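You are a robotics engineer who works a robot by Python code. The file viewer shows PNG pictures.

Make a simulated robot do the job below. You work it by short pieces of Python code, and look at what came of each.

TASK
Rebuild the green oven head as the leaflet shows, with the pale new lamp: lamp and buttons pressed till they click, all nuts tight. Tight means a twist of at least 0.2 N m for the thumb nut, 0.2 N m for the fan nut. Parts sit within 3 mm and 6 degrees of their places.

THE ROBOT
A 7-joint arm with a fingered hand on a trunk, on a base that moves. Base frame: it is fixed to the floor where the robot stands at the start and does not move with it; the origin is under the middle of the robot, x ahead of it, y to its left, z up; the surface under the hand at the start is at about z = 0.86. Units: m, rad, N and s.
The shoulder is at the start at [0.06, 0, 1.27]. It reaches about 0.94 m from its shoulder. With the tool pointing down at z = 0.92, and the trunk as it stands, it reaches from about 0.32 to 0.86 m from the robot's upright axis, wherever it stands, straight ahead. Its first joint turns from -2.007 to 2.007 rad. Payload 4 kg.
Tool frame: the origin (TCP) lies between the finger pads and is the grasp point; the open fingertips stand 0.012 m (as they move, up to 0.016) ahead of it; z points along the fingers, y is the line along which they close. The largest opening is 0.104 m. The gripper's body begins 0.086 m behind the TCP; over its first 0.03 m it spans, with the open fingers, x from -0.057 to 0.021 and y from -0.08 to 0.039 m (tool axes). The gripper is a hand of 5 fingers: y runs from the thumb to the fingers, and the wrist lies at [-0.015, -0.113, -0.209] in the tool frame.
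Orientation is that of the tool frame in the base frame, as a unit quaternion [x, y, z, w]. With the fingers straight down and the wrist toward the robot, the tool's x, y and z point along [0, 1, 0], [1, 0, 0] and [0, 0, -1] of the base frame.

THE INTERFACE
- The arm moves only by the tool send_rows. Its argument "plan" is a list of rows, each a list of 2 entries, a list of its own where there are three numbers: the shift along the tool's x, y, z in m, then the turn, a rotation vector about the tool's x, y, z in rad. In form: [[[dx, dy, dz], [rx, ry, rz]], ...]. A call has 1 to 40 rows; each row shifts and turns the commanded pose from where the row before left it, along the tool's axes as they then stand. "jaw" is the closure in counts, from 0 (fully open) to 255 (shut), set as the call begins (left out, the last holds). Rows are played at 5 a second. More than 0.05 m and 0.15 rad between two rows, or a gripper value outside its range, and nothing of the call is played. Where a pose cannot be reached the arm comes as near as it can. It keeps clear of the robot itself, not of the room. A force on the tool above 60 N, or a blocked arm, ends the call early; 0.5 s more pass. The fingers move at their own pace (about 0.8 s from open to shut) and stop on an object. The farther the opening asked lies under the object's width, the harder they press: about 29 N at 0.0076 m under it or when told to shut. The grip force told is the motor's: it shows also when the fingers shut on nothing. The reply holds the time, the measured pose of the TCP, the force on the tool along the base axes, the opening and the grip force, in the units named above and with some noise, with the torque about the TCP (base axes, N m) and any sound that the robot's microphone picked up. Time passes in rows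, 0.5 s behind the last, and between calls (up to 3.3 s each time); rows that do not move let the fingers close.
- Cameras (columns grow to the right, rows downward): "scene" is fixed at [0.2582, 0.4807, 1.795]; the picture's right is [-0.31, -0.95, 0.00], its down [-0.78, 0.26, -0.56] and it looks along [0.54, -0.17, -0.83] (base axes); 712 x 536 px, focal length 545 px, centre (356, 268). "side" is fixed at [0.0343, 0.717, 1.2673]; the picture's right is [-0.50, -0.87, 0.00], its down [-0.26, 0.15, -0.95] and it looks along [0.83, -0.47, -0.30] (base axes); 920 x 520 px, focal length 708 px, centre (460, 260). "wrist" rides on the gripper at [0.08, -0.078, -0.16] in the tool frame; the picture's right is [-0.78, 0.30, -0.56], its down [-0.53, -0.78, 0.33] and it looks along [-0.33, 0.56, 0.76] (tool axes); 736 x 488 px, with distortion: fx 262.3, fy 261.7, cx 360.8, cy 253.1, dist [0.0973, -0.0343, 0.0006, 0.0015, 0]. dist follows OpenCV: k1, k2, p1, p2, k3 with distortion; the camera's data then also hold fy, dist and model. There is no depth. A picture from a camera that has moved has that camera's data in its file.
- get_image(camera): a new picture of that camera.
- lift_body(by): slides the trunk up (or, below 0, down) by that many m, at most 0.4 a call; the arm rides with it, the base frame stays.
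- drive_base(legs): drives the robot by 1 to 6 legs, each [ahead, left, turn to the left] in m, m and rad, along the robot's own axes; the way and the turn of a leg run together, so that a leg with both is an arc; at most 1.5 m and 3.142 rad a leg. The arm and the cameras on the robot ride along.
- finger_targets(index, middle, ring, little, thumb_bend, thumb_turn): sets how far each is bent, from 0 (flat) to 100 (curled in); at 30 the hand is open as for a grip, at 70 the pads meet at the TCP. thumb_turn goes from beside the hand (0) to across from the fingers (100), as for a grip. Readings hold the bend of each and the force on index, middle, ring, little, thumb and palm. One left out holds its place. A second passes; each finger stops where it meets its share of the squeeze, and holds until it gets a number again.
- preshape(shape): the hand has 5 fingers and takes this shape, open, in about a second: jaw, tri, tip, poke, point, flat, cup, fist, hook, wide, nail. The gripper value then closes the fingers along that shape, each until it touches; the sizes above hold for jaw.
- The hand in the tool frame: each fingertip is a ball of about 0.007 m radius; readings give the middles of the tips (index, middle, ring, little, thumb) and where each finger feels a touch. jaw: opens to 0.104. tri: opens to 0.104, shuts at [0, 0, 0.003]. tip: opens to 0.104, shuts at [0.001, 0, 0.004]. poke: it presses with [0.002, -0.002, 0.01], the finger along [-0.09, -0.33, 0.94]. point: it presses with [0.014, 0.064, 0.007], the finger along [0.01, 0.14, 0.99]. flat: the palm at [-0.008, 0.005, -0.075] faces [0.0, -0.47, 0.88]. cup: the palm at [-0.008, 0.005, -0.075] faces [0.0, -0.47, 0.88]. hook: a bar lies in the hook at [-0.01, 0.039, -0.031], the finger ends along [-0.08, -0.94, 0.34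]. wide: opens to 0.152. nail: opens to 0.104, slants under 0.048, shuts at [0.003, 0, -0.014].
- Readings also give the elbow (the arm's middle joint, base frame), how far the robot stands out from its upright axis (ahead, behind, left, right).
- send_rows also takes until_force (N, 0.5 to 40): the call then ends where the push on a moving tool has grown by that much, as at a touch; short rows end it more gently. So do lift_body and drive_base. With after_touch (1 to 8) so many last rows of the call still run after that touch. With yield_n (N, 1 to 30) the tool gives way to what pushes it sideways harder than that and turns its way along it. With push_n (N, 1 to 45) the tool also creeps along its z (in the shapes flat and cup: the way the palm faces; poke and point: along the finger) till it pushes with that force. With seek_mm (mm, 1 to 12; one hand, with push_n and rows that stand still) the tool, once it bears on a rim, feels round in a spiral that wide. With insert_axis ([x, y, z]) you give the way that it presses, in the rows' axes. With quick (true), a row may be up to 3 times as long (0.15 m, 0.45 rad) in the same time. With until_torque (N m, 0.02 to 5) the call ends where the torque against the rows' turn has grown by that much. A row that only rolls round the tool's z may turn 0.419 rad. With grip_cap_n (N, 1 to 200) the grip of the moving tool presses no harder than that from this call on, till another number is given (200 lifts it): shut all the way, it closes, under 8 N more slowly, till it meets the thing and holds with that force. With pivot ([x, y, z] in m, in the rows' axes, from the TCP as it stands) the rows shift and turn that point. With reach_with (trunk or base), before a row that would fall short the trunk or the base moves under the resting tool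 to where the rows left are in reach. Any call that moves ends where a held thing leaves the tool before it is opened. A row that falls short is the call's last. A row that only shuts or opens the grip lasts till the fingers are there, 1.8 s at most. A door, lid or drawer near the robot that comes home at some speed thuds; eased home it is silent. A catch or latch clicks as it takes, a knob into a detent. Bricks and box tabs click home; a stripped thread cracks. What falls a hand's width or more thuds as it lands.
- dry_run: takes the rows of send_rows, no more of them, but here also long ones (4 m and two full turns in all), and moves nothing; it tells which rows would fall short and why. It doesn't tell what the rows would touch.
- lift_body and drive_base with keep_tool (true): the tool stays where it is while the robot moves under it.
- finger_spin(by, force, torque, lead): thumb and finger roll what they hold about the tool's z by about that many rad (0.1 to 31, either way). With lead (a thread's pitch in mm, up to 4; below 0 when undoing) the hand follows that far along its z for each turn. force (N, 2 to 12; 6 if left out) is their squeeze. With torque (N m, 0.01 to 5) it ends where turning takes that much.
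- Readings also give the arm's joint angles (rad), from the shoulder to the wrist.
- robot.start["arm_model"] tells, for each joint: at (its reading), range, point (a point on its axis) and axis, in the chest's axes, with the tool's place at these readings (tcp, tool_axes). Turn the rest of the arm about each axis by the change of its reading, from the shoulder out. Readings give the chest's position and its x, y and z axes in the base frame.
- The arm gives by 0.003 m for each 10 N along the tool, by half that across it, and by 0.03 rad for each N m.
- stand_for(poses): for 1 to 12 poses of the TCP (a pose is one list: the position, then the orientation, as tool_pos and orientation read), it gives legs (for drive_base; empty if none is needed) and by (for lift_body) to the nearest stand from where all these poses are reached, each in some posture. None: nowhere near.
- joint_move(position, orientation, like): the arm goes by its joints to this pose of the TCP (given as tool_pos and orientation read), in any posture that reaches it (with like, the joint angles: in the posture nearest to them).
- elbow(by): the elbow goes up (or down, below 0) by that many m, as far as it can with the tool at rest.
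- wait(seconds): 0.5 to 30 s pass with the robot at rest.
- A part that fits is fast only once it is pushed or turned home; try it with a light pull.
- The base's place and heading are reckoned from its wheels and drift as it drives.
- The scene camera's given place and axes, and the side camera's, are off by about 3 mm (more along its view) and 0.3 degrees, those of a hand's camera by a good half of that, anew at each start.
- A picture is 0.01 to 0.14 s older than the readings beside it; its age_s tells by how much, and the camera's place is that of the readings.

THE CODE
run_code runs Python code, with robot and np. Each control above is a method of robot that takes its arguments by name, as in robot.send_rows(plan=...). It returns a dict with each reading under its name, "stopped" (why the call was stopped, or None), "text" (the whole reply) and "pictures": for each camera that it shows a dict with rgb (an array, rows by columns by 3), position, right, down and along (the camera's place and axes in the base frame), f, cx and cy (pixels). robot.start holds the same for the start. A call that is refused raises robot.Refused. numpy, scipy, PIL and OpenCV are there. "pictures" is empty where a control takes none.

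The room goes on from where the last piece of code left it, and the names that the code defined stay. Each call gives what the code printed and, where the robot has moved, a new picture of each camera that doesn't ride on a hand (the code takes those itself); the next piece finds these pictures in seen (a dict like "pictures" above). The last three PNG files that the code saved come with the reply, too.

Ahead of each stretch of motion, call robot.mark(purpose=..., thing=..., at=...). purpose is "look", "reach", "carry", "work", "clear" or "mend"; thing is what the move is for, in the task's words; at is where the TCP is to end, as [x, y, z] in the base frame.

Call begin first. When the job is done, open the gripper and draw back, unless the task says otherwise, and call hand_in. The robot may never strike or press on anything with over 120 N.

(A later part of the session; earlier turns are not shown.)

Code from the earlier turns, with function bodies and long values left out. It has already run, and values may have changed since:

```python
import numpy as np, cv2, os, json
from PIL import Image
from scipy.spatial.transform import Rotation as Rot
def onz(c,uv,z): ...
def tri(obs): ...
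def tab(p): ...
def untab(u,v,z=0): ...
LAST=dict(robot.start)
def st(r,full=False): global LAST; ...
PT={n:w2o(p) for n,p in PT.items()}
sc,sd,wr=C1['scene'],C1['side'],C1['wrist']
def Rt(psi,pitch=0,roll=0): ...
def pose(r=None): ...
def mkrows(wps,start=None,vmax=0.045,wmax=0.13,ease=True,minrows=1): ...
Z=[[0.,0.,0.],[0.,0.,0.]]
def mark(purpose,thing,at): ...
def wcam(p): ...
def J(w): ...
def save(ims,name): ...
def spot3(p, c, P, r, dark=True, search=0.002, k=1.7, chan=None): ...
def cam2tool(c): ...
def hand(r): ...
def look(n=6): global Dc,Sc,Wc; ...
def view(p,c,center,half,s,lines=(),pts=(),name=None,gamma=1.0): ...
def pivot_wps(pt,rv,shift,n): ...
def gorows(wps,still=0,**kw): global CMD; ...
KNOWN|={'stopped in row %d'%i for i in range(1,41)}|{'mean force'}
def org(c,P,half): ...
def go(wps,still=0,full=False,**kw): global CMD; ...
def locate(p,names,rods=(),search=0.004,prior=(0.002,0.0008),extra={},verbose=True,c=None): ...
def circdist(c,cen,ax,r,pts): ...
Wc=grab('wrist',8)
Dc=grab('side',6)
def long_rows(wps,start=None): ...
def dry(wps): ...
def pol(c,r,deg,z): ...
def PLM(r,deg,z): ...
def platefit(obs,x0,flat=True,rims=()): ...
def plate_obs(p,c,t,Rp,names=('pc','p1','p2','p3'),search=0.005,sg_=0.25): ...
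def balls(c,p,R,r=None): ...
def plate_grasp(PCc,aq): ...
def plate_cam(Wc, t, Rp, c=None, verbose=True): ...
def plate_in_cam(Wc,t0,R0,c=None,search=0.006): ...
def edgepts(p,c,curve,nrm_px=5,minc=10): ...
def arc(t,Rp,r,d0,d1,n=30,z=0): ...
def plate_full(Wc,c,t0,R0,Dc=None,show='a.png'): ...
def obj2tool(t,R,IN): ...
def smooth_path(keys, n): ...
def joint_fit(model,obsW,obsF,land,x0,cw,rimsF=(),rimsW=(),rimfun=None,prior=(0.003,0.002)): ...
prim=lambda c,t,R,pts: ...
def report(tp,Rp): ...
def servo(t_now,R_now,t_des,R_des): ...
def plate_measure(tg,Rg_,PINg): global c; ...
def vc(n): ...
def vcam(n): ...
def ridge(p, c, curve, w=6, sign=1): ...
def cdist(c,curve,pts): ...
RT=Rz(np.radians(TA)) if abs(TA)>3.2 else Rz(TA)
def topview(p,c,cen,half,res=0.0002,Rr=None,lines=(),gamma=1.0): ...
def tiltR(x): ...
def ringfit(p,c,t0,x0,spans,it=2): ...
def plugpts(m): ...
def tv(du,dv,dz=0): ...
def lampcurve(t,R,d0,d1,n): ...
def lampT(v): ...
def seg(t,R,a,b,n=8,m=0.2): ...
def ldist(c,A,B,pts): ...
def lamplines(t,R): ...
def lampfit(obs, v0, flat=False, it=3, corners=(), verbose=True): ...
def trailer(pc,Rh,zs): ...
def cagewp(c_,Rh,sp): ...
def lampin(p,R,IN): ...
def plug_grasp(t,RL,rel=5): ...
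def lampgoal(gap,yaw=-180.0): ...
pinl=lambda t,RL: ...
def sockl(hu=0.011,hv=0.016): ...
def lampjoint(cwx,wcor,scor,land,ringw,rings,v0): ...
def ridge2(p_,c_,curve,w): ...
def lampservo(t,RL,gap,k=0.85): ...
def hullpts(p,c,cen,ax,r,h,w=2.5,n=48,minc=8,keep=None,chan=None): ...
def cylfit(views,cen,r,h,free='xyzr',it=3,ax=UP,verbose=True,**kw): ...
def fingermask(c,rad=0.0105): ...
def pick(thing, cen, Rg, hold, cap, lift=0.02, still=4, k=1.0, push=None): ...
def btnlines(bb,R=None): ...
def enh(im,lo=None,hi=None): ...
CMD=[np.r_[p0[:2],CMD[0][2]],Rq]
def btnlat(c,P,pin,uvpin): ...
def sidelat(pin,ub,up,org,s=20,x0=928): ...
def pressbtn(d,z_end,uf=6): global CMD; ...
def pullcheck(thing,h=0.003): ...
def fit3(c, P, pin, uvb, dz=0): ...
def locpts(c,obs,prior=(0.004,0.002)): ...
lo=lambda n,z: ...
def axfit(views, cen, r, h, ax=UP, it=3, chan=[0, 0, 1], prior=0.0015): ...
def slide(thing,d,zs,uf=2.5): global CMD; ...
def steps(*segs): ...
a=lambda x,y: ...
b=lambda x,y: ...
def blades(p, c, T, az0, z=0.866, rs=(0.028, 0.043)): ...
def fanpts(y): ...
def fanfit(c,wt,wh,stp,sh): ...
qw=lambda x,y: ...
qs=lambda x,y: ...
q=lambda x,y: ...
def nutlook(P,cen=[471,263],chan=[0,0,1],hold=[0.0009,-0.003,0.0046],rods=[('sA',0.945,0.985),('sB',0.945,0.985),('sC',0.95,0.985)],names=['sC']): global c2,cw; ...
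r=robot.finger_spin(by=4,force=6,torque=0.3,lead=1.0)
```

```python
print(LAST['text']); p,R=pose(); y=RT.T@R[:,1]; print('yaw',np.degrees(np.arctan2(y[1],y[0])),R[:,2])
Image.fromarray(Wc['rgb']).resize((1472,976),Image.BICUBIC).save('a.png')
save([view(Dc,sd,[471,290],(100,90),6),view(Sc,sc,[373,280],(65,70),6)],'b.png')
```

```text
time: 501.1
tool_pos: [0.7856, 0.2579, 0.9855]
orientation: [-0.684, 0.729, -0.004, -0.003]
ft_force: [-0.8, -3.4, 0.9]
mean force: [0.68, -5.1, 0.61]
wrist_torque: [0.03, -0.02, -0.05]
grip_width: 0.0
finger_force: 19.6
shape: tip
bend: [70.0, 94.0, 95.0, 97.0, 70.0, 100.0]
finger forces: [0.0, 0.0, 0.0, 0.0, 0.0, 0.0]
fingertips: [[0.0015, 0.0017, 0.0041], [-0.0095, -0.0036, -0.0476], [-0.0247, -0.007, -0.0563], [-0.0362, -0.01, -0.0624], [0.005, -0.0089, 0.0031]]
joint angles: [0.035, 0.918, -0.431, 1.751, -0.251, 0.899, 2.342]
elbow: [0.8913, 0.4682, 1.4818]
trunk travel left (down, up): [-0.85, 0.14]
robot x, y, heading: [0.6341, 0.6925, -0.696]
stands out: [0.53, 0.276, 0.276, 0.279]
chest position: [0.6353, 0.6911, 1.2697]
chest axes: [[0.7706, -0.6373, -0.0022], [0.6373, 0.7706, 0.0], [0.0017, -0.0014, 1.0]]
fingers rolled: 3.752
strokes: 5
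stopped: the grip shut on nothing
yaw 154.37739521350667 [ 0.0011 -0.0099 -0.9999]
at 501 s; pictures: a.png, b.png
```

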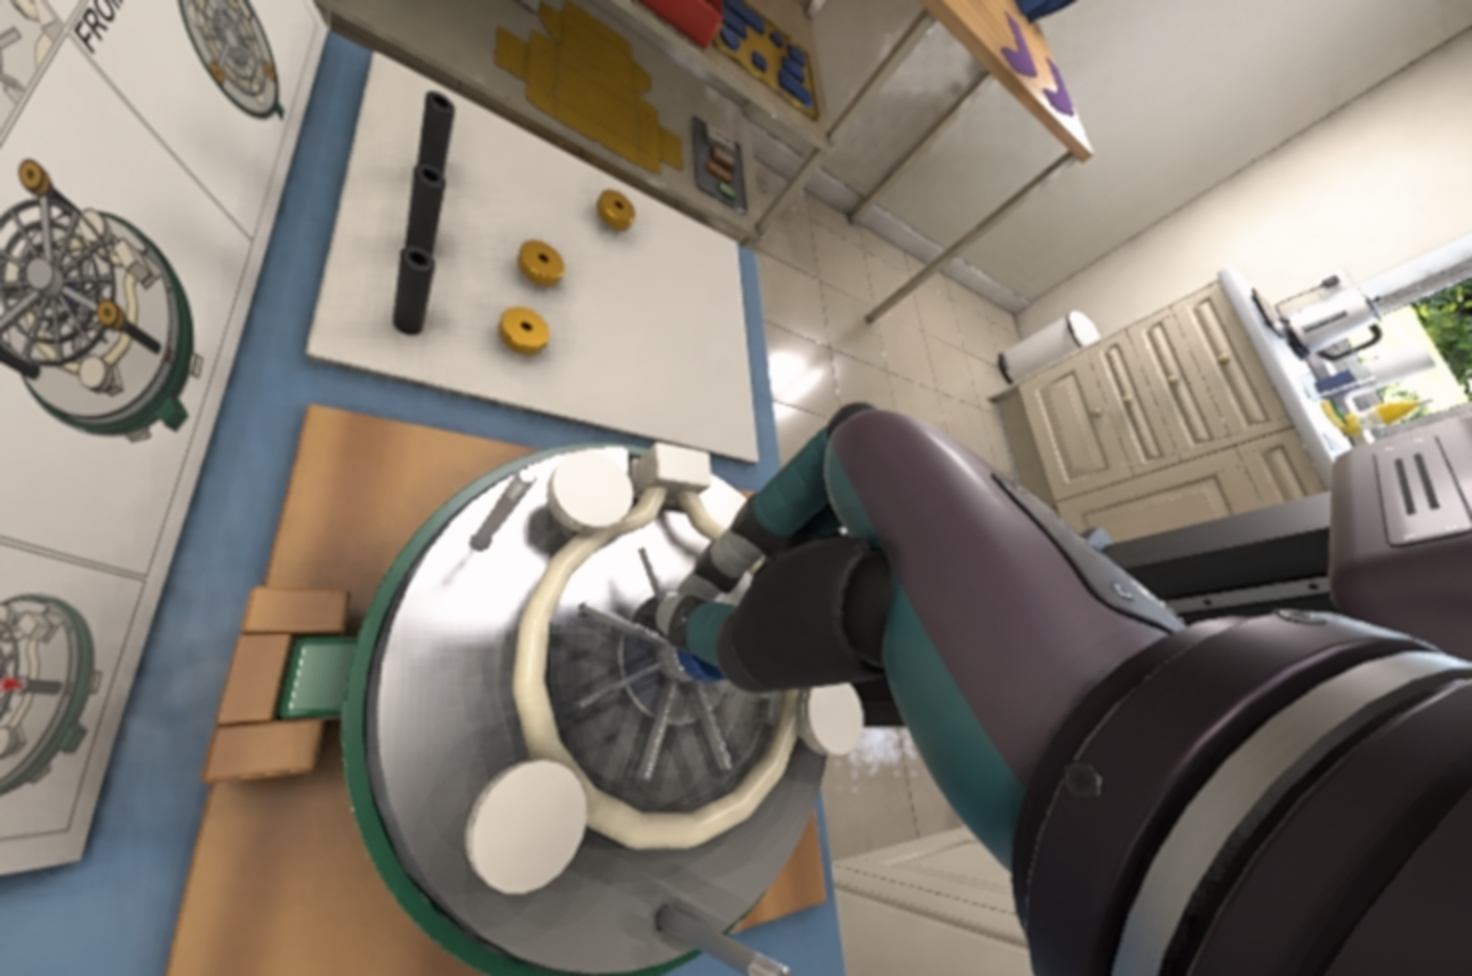

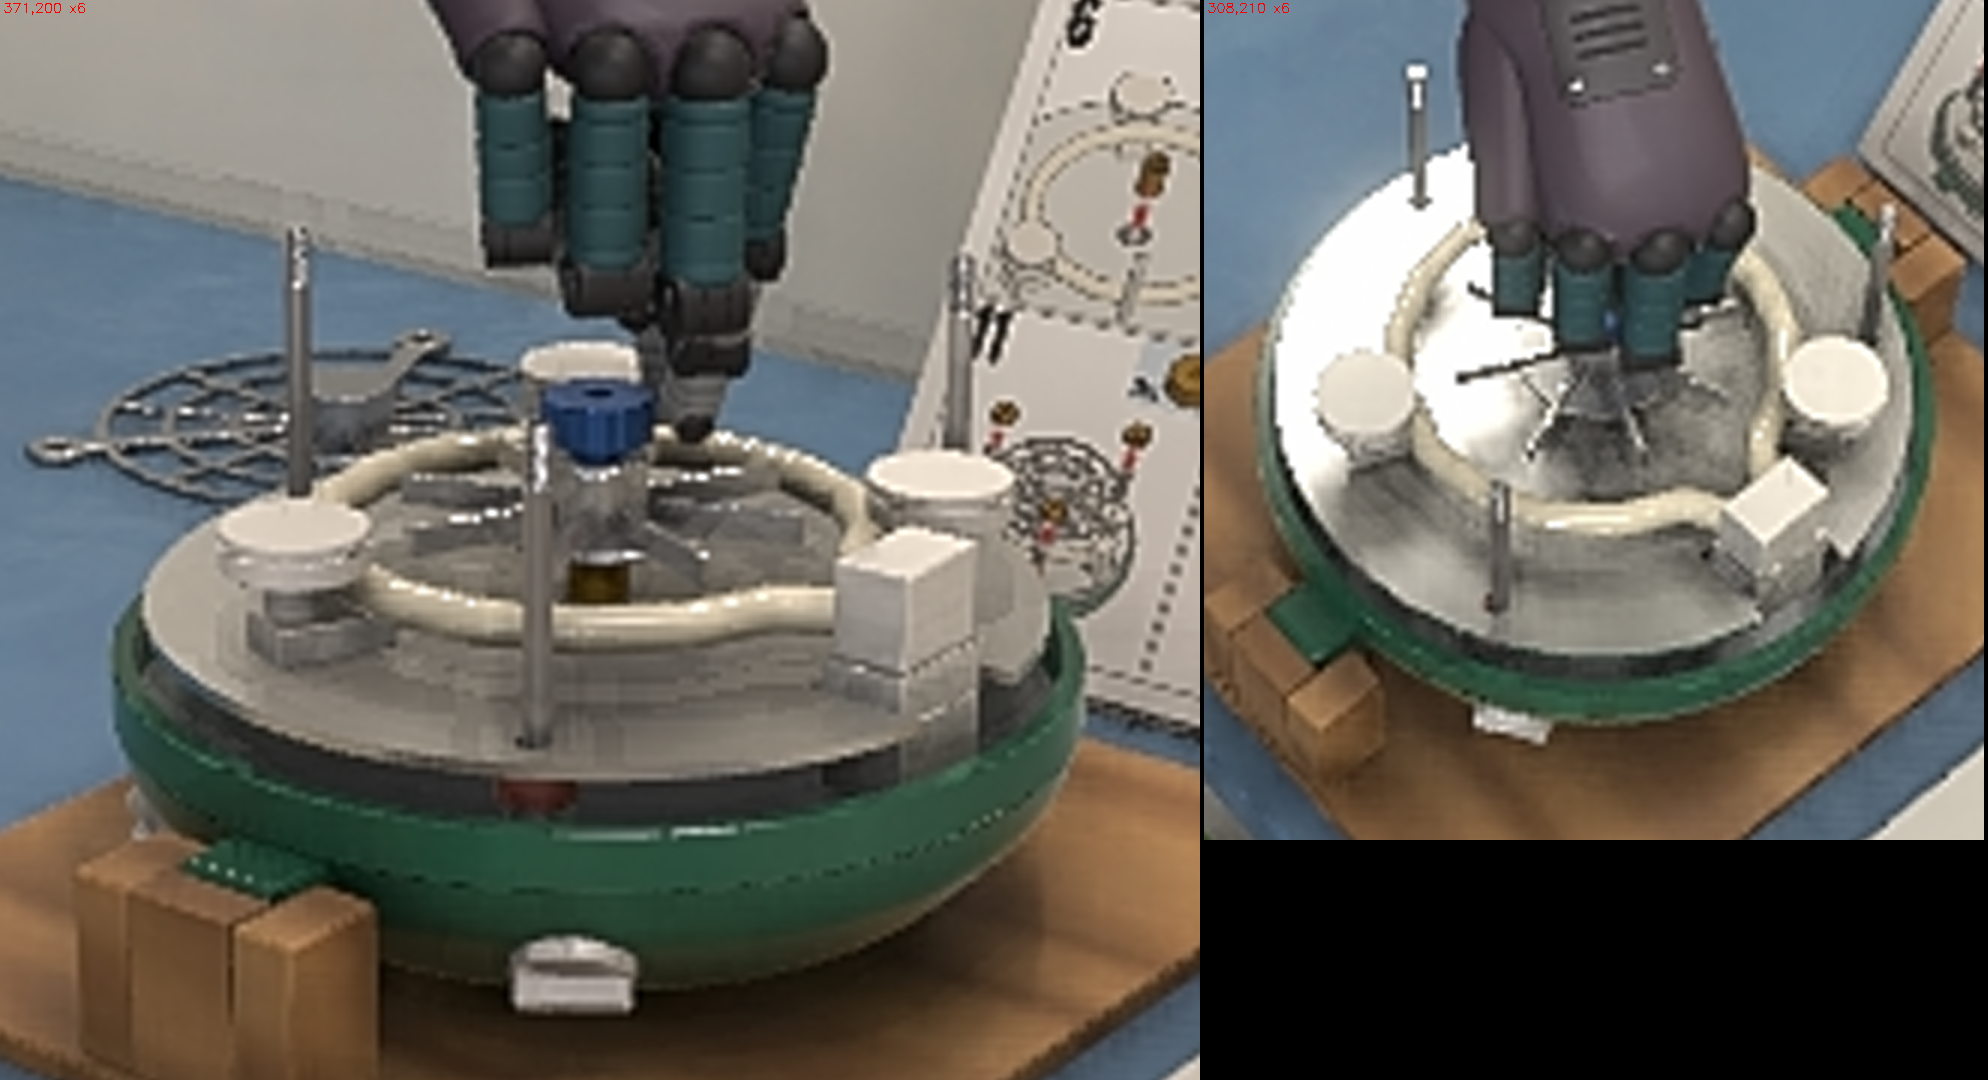

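```python
p,R=pose(); CMD=[p.copy(),R.copy()]
Rq=Rt(-135)
cen=untab(0.3757,-0.1557,0.9829)
a=p+R@np.array([0.002,0,0])+[0,0,0.008]; b=a+[0,0,0.016]; c_=cen*[1,1,0]+[0,0,1.012]
wp=[(a,None,0.004),(b,None,0.008),(c_,Rq,0.01)]
t=robot.dry_run(plan=mkrows(wp)[0])['text']; print(t)
mark('mend','blue fan nut',cen)
r=go(wp,still=1); hand(r)
r=st(robot.preshape(shape='tri'))
look(); cw=wcam(Wc)
save([view(Wc,cw,[330,305],60,7),view(Dc,sd,[471,265],(70,42),7)],'a.png'); Image.fromarray(Wc['rgb']).save('c.png')
```

```text
every row is in reach
fingertips at the last pose, as now bent (base frame): [[0.799, 0.265, 1.007], [0.791, 0.275, 1.06], [0.777, 0.284, 1.068], [0.768, 0.29, 1.074], [0.805, 0.273, 1.009]]
t=504.7 tab [ 0.375  -0.155   1.0099] F [-0.4, 0.2, 1.1] T [0.0, -0.01, 0.03] w 0.0 7.0 stop: None
   rows 15 err mm [-0.9  0.3 -2.1] rot [0.004 0.001 0.001] q [-0.387, 0.894, -0.892, 2.206, -0.998, -0.099, 2.128] []
   tips [[2.4, 4.2, 4.2], [-8.7, -1.9, -58.2], [3.0, -6.0, 2.8]] ff [0.0, 0.1, 0.0, 0.1, 0.0, 0.0] touch None []
t=505.9 tab [ 0.375  -0.1552  1.0097] F [-0.5, -0.4, -0.6] T [0.01, -0.01, -0.01] w 0.0947 0.0 stop: None
at 506 s; pictures: scene, side, a.png, c.png
```

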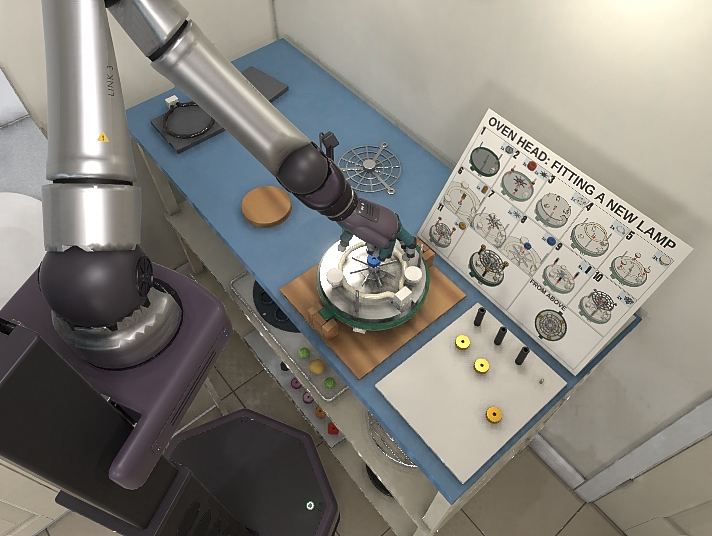

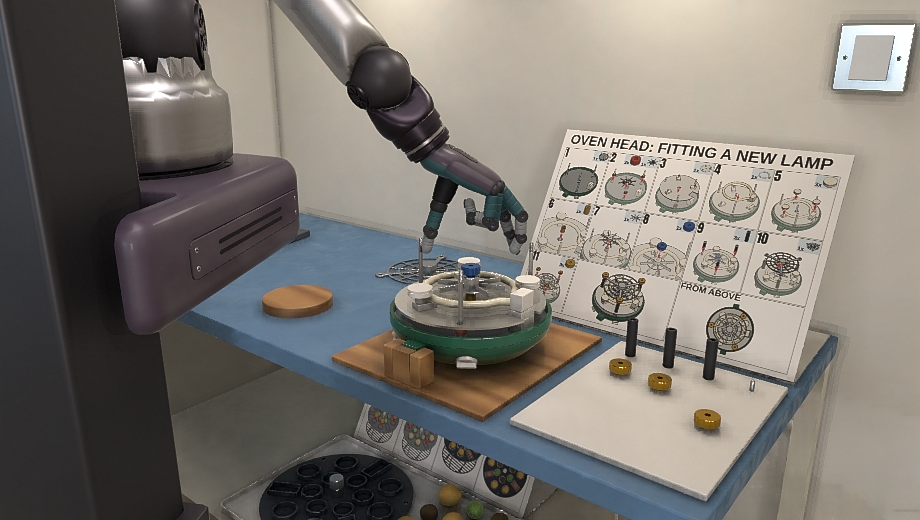

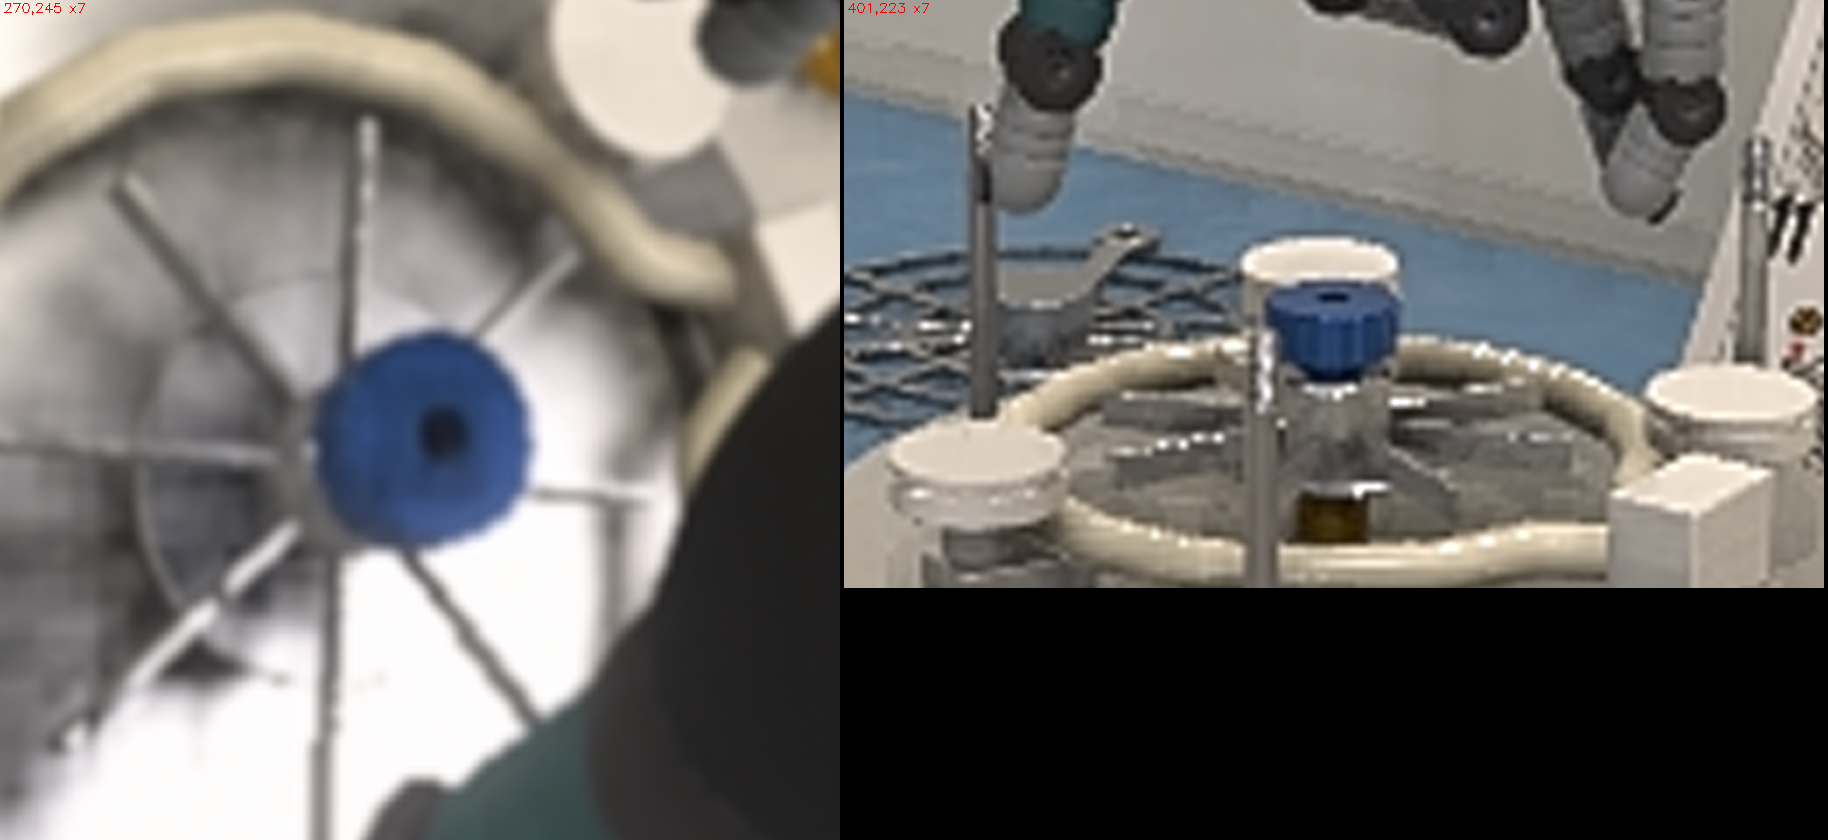

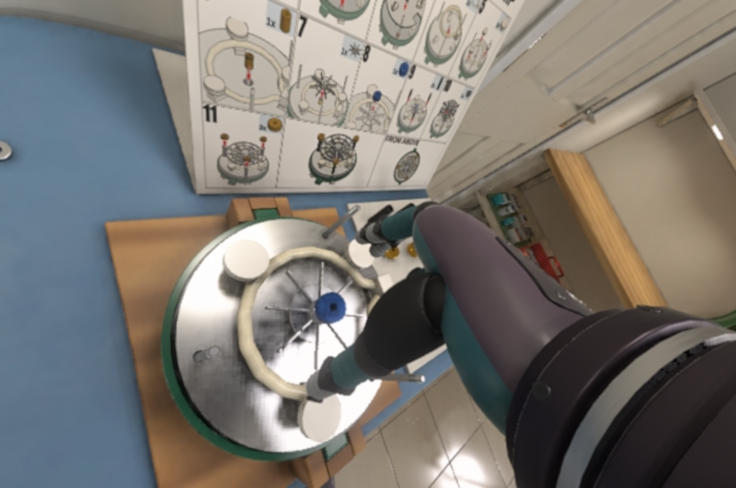

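```python
pc_,Rc_=cam2tool(cw)
uvh,s=spot3(Wc,cw,cen,0.0026,search=0.005,chan=[0,0,1]); Tw=onz(cw,uvh,0.9829); o=Rc_.T@(Tw-pc_); print(tab(Tw),o,tab(pc_))
us,s2=spot3(Dc,sd,cen,0.0028,search=0.004,chan=[0,0,1]); uc,s3=spot3(Sc,sc,cen,0.0028,search=0.004,chan=[0,0,1]); print(tab(tri([(sd,us),(sc,uc)])),tab(onz(sc,uc,0.9829)),s2,s3)
HTRI=np.array([0.001,0.0012,-0.0008])
tgt=CMD[0]+Rq@((o-HTRI)*[0.9,0.9,0])+[0,0,-(pose()[0][2]-0.9825)]
r=go([(tgt+[0,0,0.016],None,0.004),(tgt+[0,0,0.005],None,0.005),(tgt,None,0.0025)],jaw=J(0.038),until_force=3); hand(r)
look(); cw=wcam(Wc); pc_,Rc_=cam2tool(cw)
uvh,s=spot3(Wc,cw,cen,0.0026,search=0.005,chan=[0,0,1]); Tw=onz(cw,uvh,0.9829); o=Rc_.T@(Tw-pc_); print(tab(Tw),o,tab(pc_))
save([enh(view(Wc,cw,[340,303],36,13),10,200),enh(view(Dc,sd,[471,266],30,15),20,230)],'a.png')
```

```text
[ 0.3761 -0.1547  0.9829] [ 0.0007 -0.001   0.0271] [ 0.3748 -0.1551  1.01  ]
[ 0.3763 -0.1562  0.9824] [ 0.3761 -0.1559  0.9829] 46.7272834777832 64.73139953613281
t=508.5 tab [ 0.3762 -0.1532  0.9849] F [-0.3, 0.8, 0.1] T [-0.01, -0.01, 0.02] w 0.0394 0.0 stop: None
   rows 9 err mm [-1.   0.6  0.1] rot [ 0.004  0.001 -0.001] q [-0.424, 1.033, -0.913, 2.196, -0.897, -0.192, 2.131] []
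   tips [[8.1, 25.9, 3.6], [-8.7, 26.1, 4.6], [0.4, -27.2, 2.1]] ff [0.0, 0.0, 0.0, 0.1, 0.1, 0.0] touch None []
[ 0.3729 -0.1553  0.9829] [-0.0001  0.0029  0.0036] [ 0.3751 -0.1533  0.9865]
at 508 s; pictures: scene, side, a.png
```

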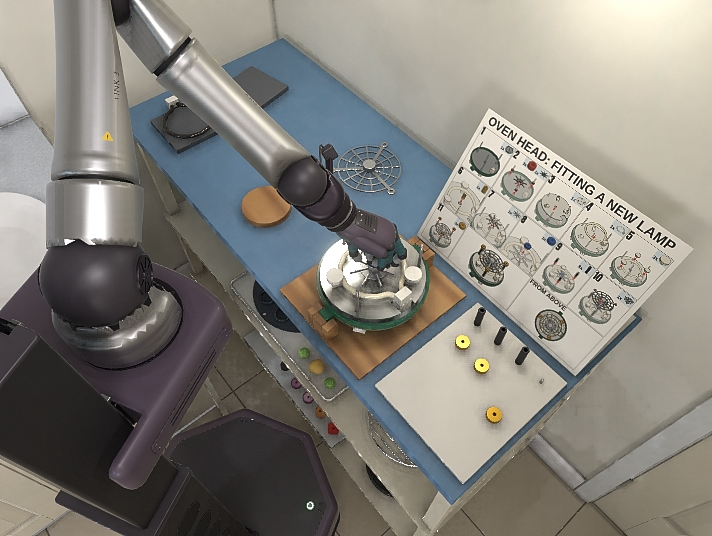

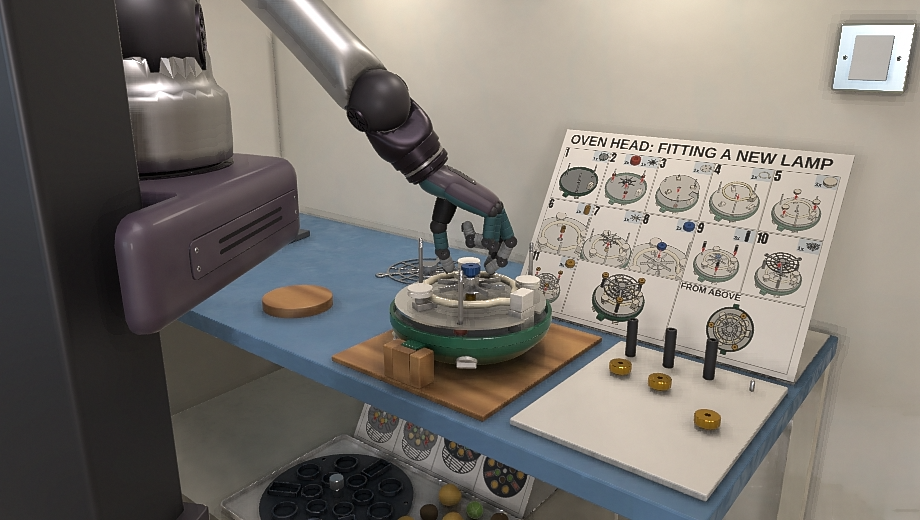

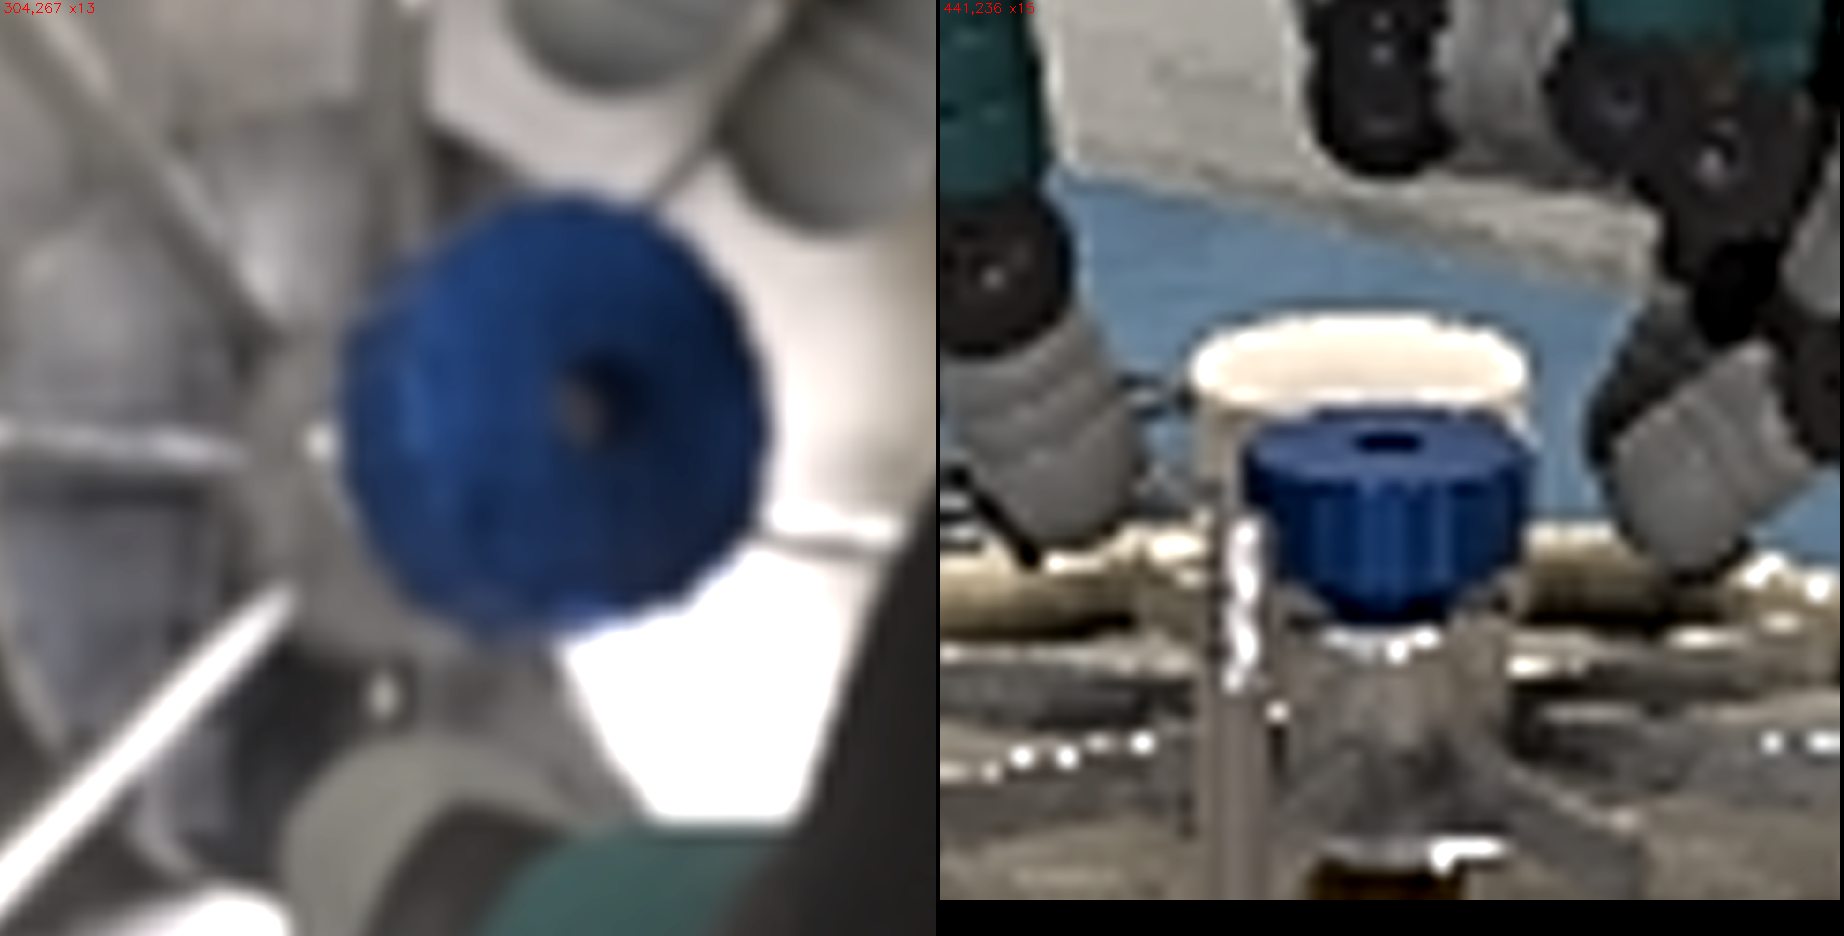

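```python
Tw=onz(cw,np.array([603,400])/13+[304,267],pc_[2]-0.002); o=Rc_.T@(Tw-pc_); print(o)
tgt=CMD[0]+Rq@np.array([0.0002,0.0012,0.0015])
r=gorows([(tgt,None)],still=1)
r=st(robot.send_rows(plan=[Z]*4,jaw=255,grip_cap_n=14)); hand(r); print(r.get('mean force'),r['joints allow a turn about the tool\'s z of'] if 'joints allow a turn about the tool\'s z of' in r else '')
look(); cw=wcam(Wc); Wt0,Dt0=Wc,Dc
save([enh(view(Wc,cw,[340,303],36,13),10,200),enh(view(Dc,sd,[471,266],30,15),20,230)],'a.png')
```

```text
[0.001  0.0014 0.002 ]
t=509.1 tab [ 0.3758 -0.1551  0.9837] F [0.5, -0.9, 0.3] T [0.01, 0.01, 0.0] w 0.0394 0.0 stop: None
   err mm [-0.4 -0.1  0.4] rot [ 0.004  0.001 -0.001] q [-0.419, 1.04, -0.911, 2.19, -0.895, -0.195, 2.129] []
t=511.3 tab [ 0.3754 -0.1551  0.9833] F [-0.2, -2.4, 0.2] T [-0.05, -0.02, -0.02] w 0.0157 13.8 stop: None
   tips [[8.6, 13.2, 5.4], [-8.8, 14.9, 4.0], [1.0, -17.2, 2.8]] ff [6.4, 4.8, 0.1, 0.0, 8.2, 0.0] touch [[0.0059, 0.0089, 0.0055], [-0.0061, 0.0103, 0.004], None, None, [0.0001, -0.0122, 0.0034]] []
[-0.06, -1.08, 0.12] [3.142, -5.934]
at 511 s; pictures: scene, side, a.png
```

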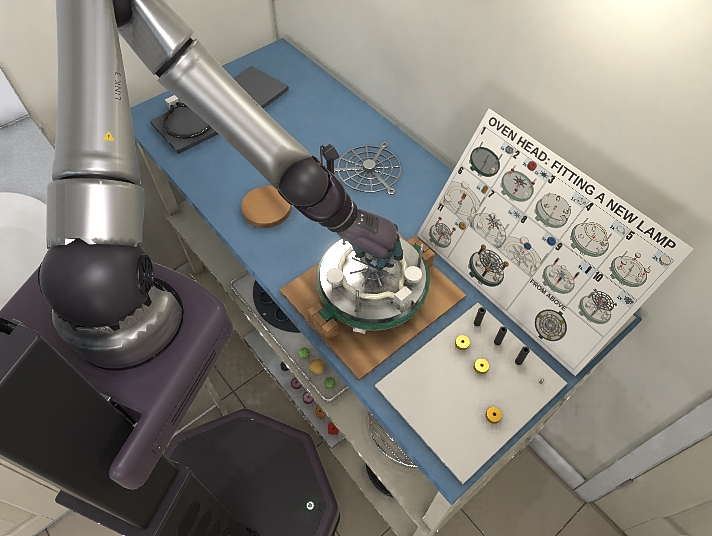

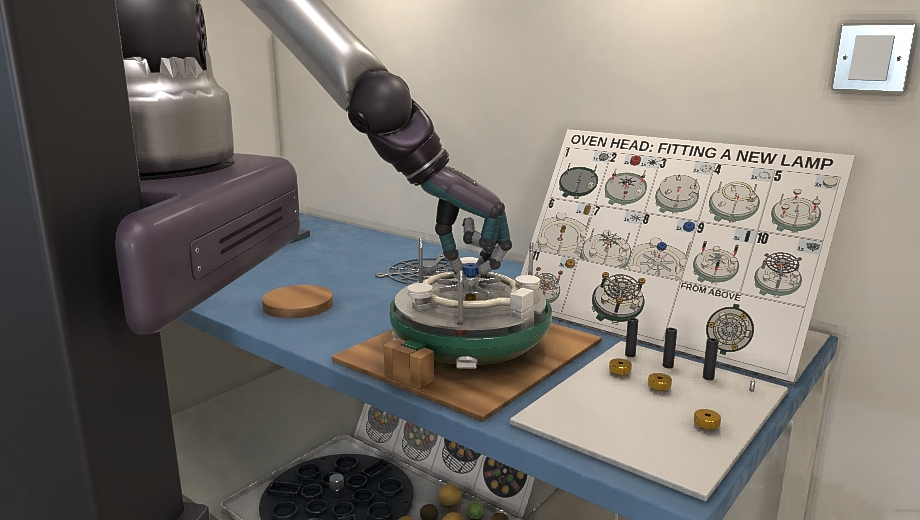

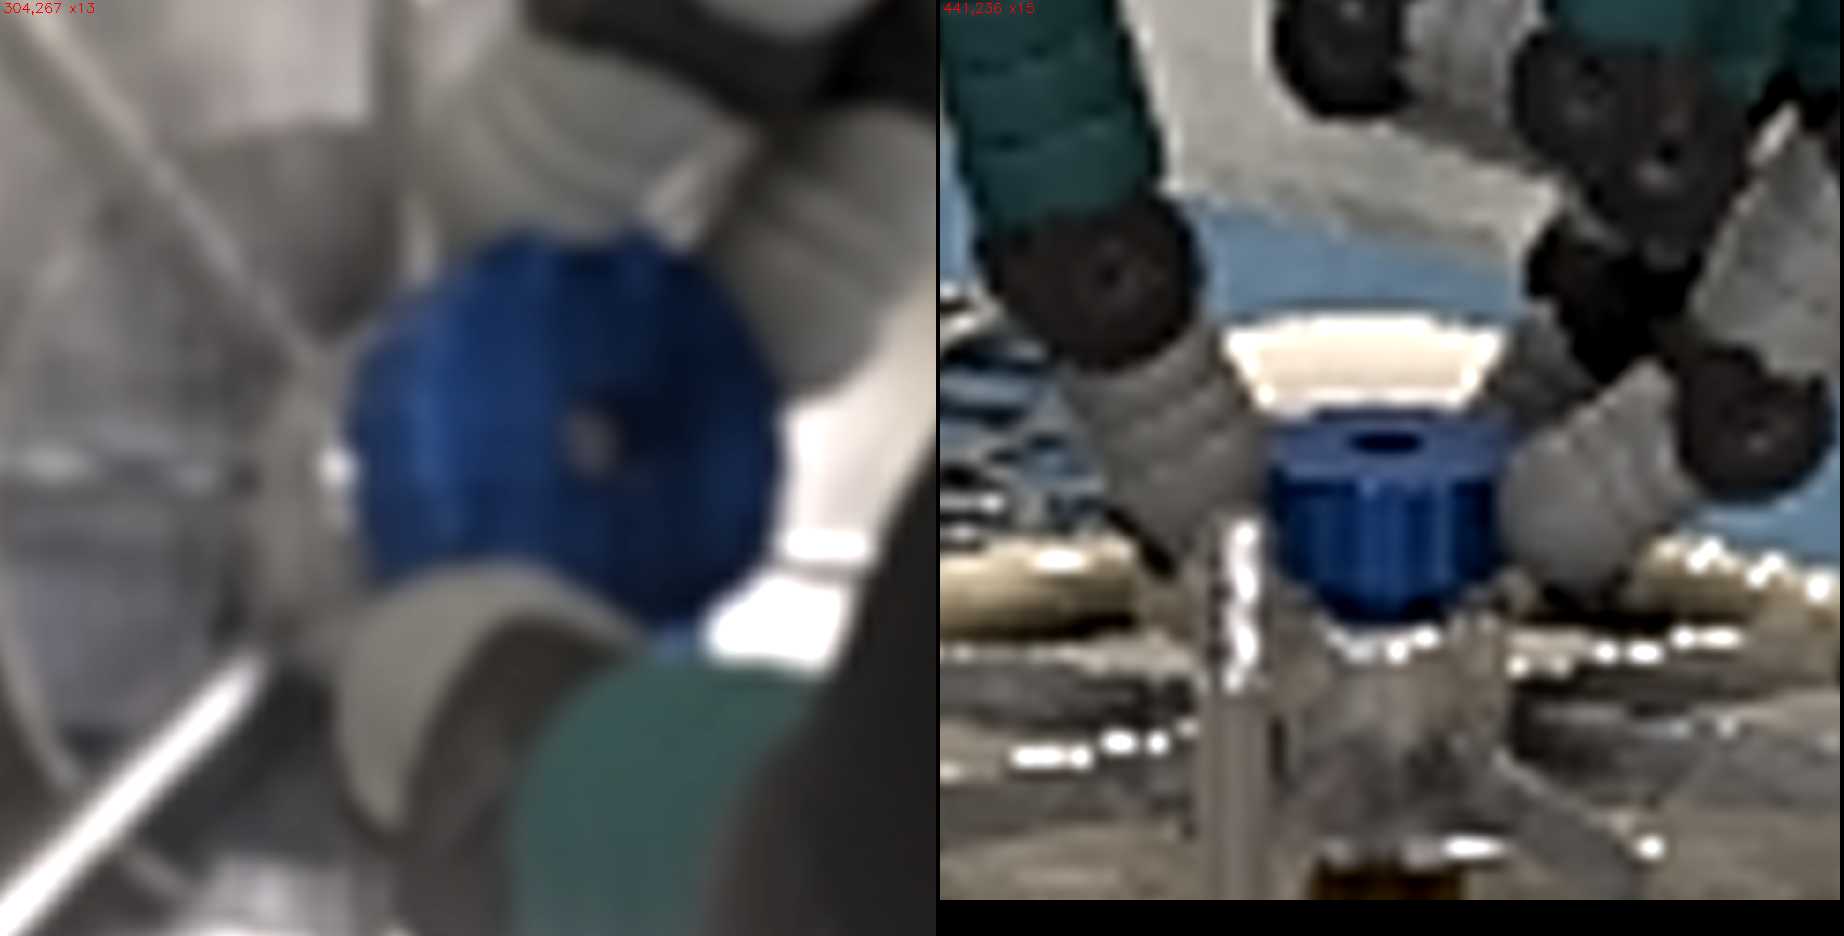

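```python
def twist(ang,step=0.05,ut=0.28,piv=(0,0,0),still=0,**kw):
    global CMD
    n=int(np.ceil(abs(ang)/step)); rows=[[[0,0,0],[0,0,ang/n]]]*n
    p0,R0=pose()
    r=st(robot.send_rows(plan=rows+[Z]*still,until_torque=ut,pivot=[float(x) for x in piv],**kw)); hand(r)
    p,R=pose(r); a=Rot.from_matrix(R0.T@R).as_rotvec()[2]
    F=np.array(r['ft_force']); Tq=np.array(r['wrist_torque'])+np.cross(-R@np.array(piv),F)
    print('   turned',round(a,3),'torque about the axis',round(Tq[2],3),'q',r['joint angles'])
    a_c=a if r['stopped'] else ang
    Rn=CMD[1]@Rot.from_rotvec([0,0,a_c]).as_matrix(); CMD=[CMD[0]+CMD[1]@np.array(piv)-Rn@np.array(piv),Rn]
    return r
mark('work','blue fan nut',CMD[0])
r=twist(0.3,piv=(0.0003,-0.0005,0))
look(); cw=wcam(Wc)
save([enh(view(Wc,cw,[340,303],36,13),10,200),enh(view(Dc,sd,[471,266],30,15),20,230)],'a.png')
```

```text
t=513.1 tab [ 0.3765 -0.1556  0.9822] F [2.3, -3.1, 0.2] T [-0.02, 0.01, 0.19] w 0.0156 14.5 stop: None
   tips [[9.7, 13.0, 4.0], [-8.8, 14.9, 4.0], [-2.6, -16.4, 1.7]] ff [11.6, 6.5, 0.0, 0.1, 11.9, 0.0] touch [[0.006, 0.0102, 0.0031], [-0.0059, 0.0113, 0.0041], None, None, [-0.002, -0.0106, 0.0017]] []
   turned 0.289 torque about the axis 0.192 q [-0.232, 0.88, -0.635, 2.103, -0.838, 0.211, 2.213]
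at 513 s; pictures: scene, side, a.png
```

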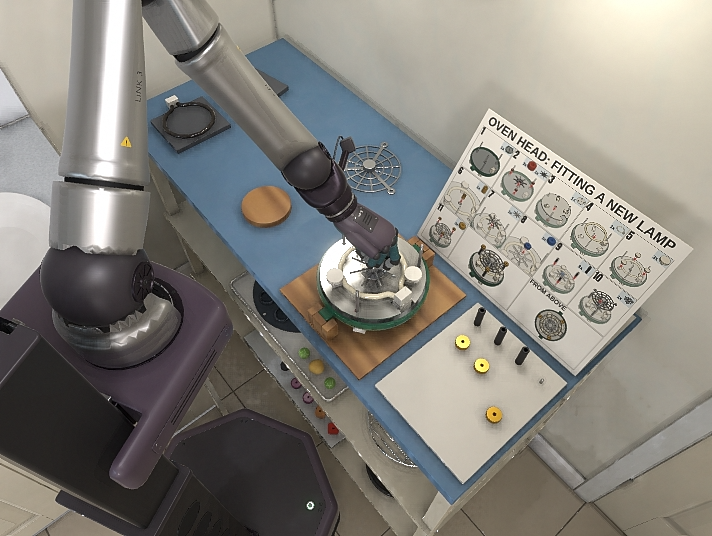

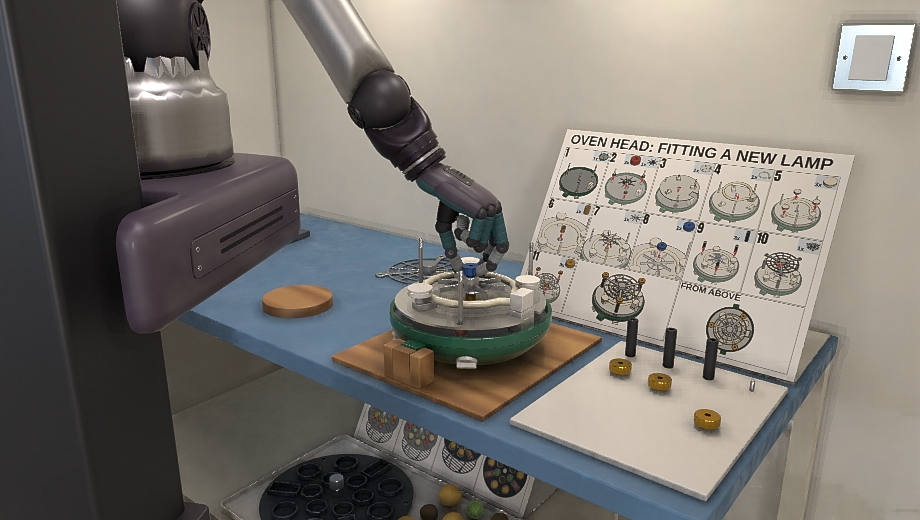

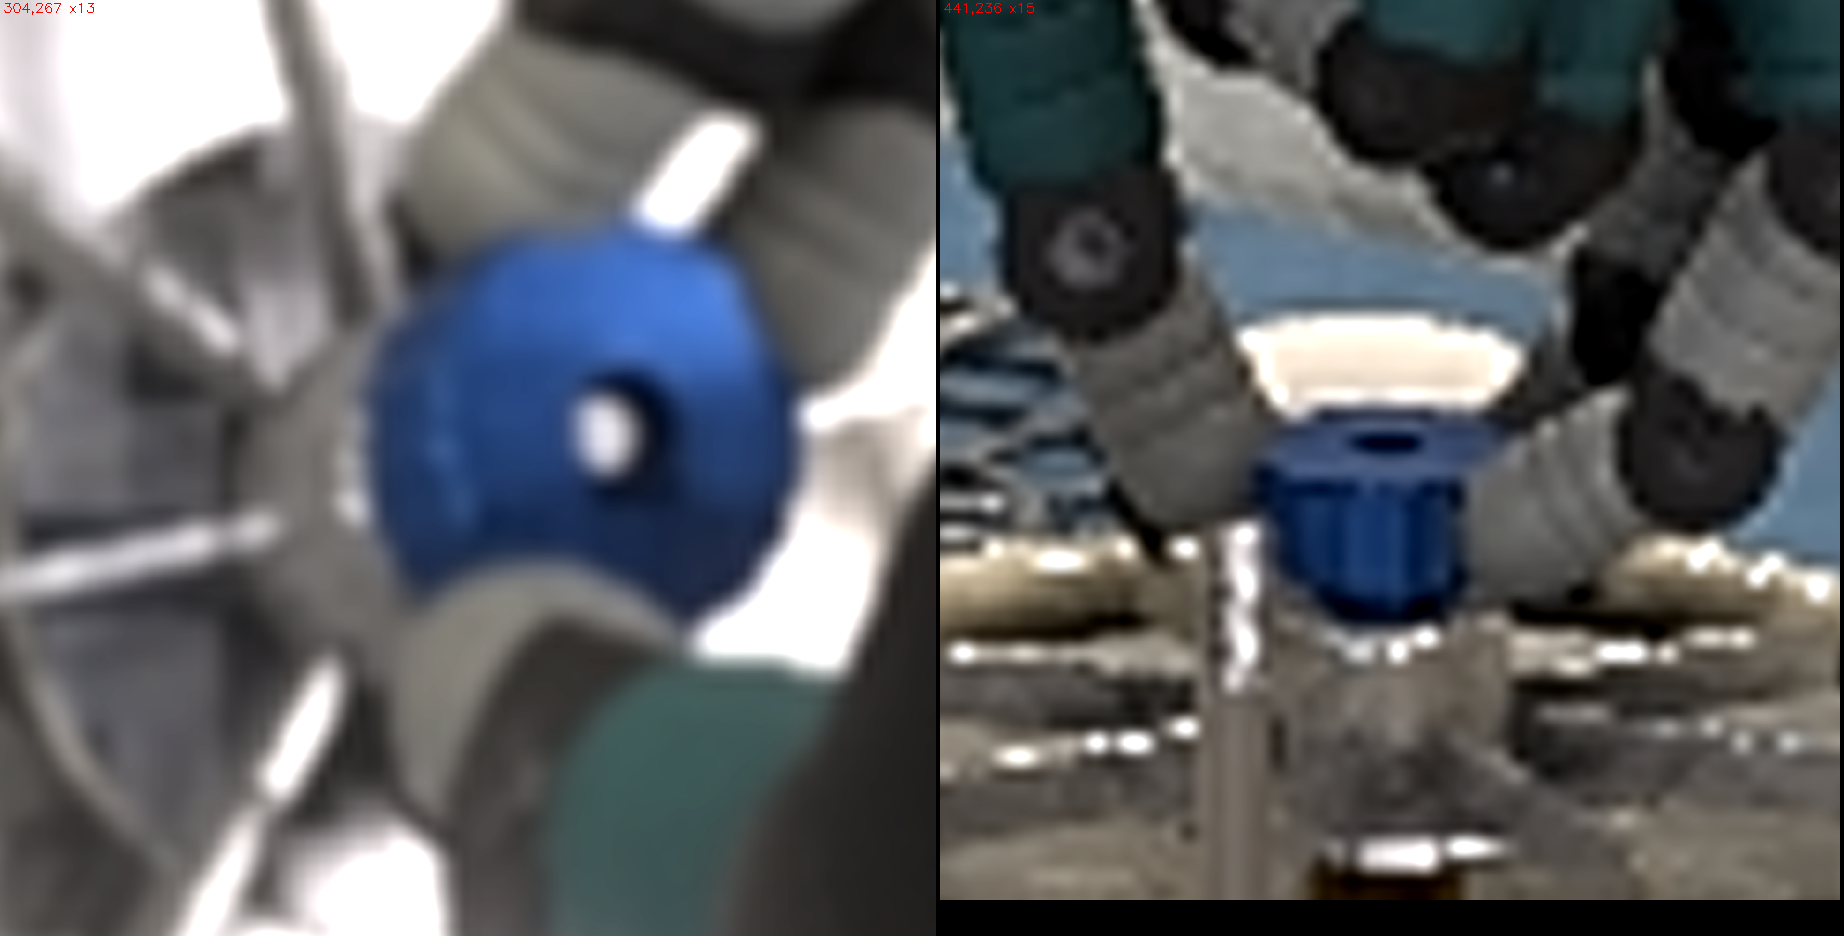

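```python
Dt1=Dc
r=twist(0.24,step=0.04,ut=0.11,piv=(-0.0005,-0.0005,0),jaw=255,grip_cap_n=20)
look(); cw=wcam(Wc)
save([enh(view(Wc,cw,[340,303],36,13),10,200),enh(view(Dc,sd,[471,266],30,15),20,230)],'a.png')
save([enh(view(D_,sd,[471,269],(12,9),25),0,150) for D_ in (Dt0,Dt1,Dc)],'b.png')
```

```text
t=514.8 tab [ 0.3755 -0.1548  0.9818] F [2.8, -1.9, 0.2] T [-0.01, 0.02, 0.21] w 0.014 20.2 stop: None
   tips [[11.0, 11.1, 3.9], [-7.7, 13.8, 4.3], [-0.9, -16.8, 1.1]] ff [16.0, 9.1, 0.1, 0.0, 18.6, 0.0] touch [[0.0066, 0.0098, 0.0037], [-0.0047, 0.0095, 0.0039], None, None, [-0.0007, -0.0114, 0.0021]] []
   turned 0.238 torque about the axis 0.212 q [-0.127, 0.852, -0.504, 2.023, -0.686, 0.431, 2.225]
at 515 s; pictures: scene, side, a.png, b.png
```

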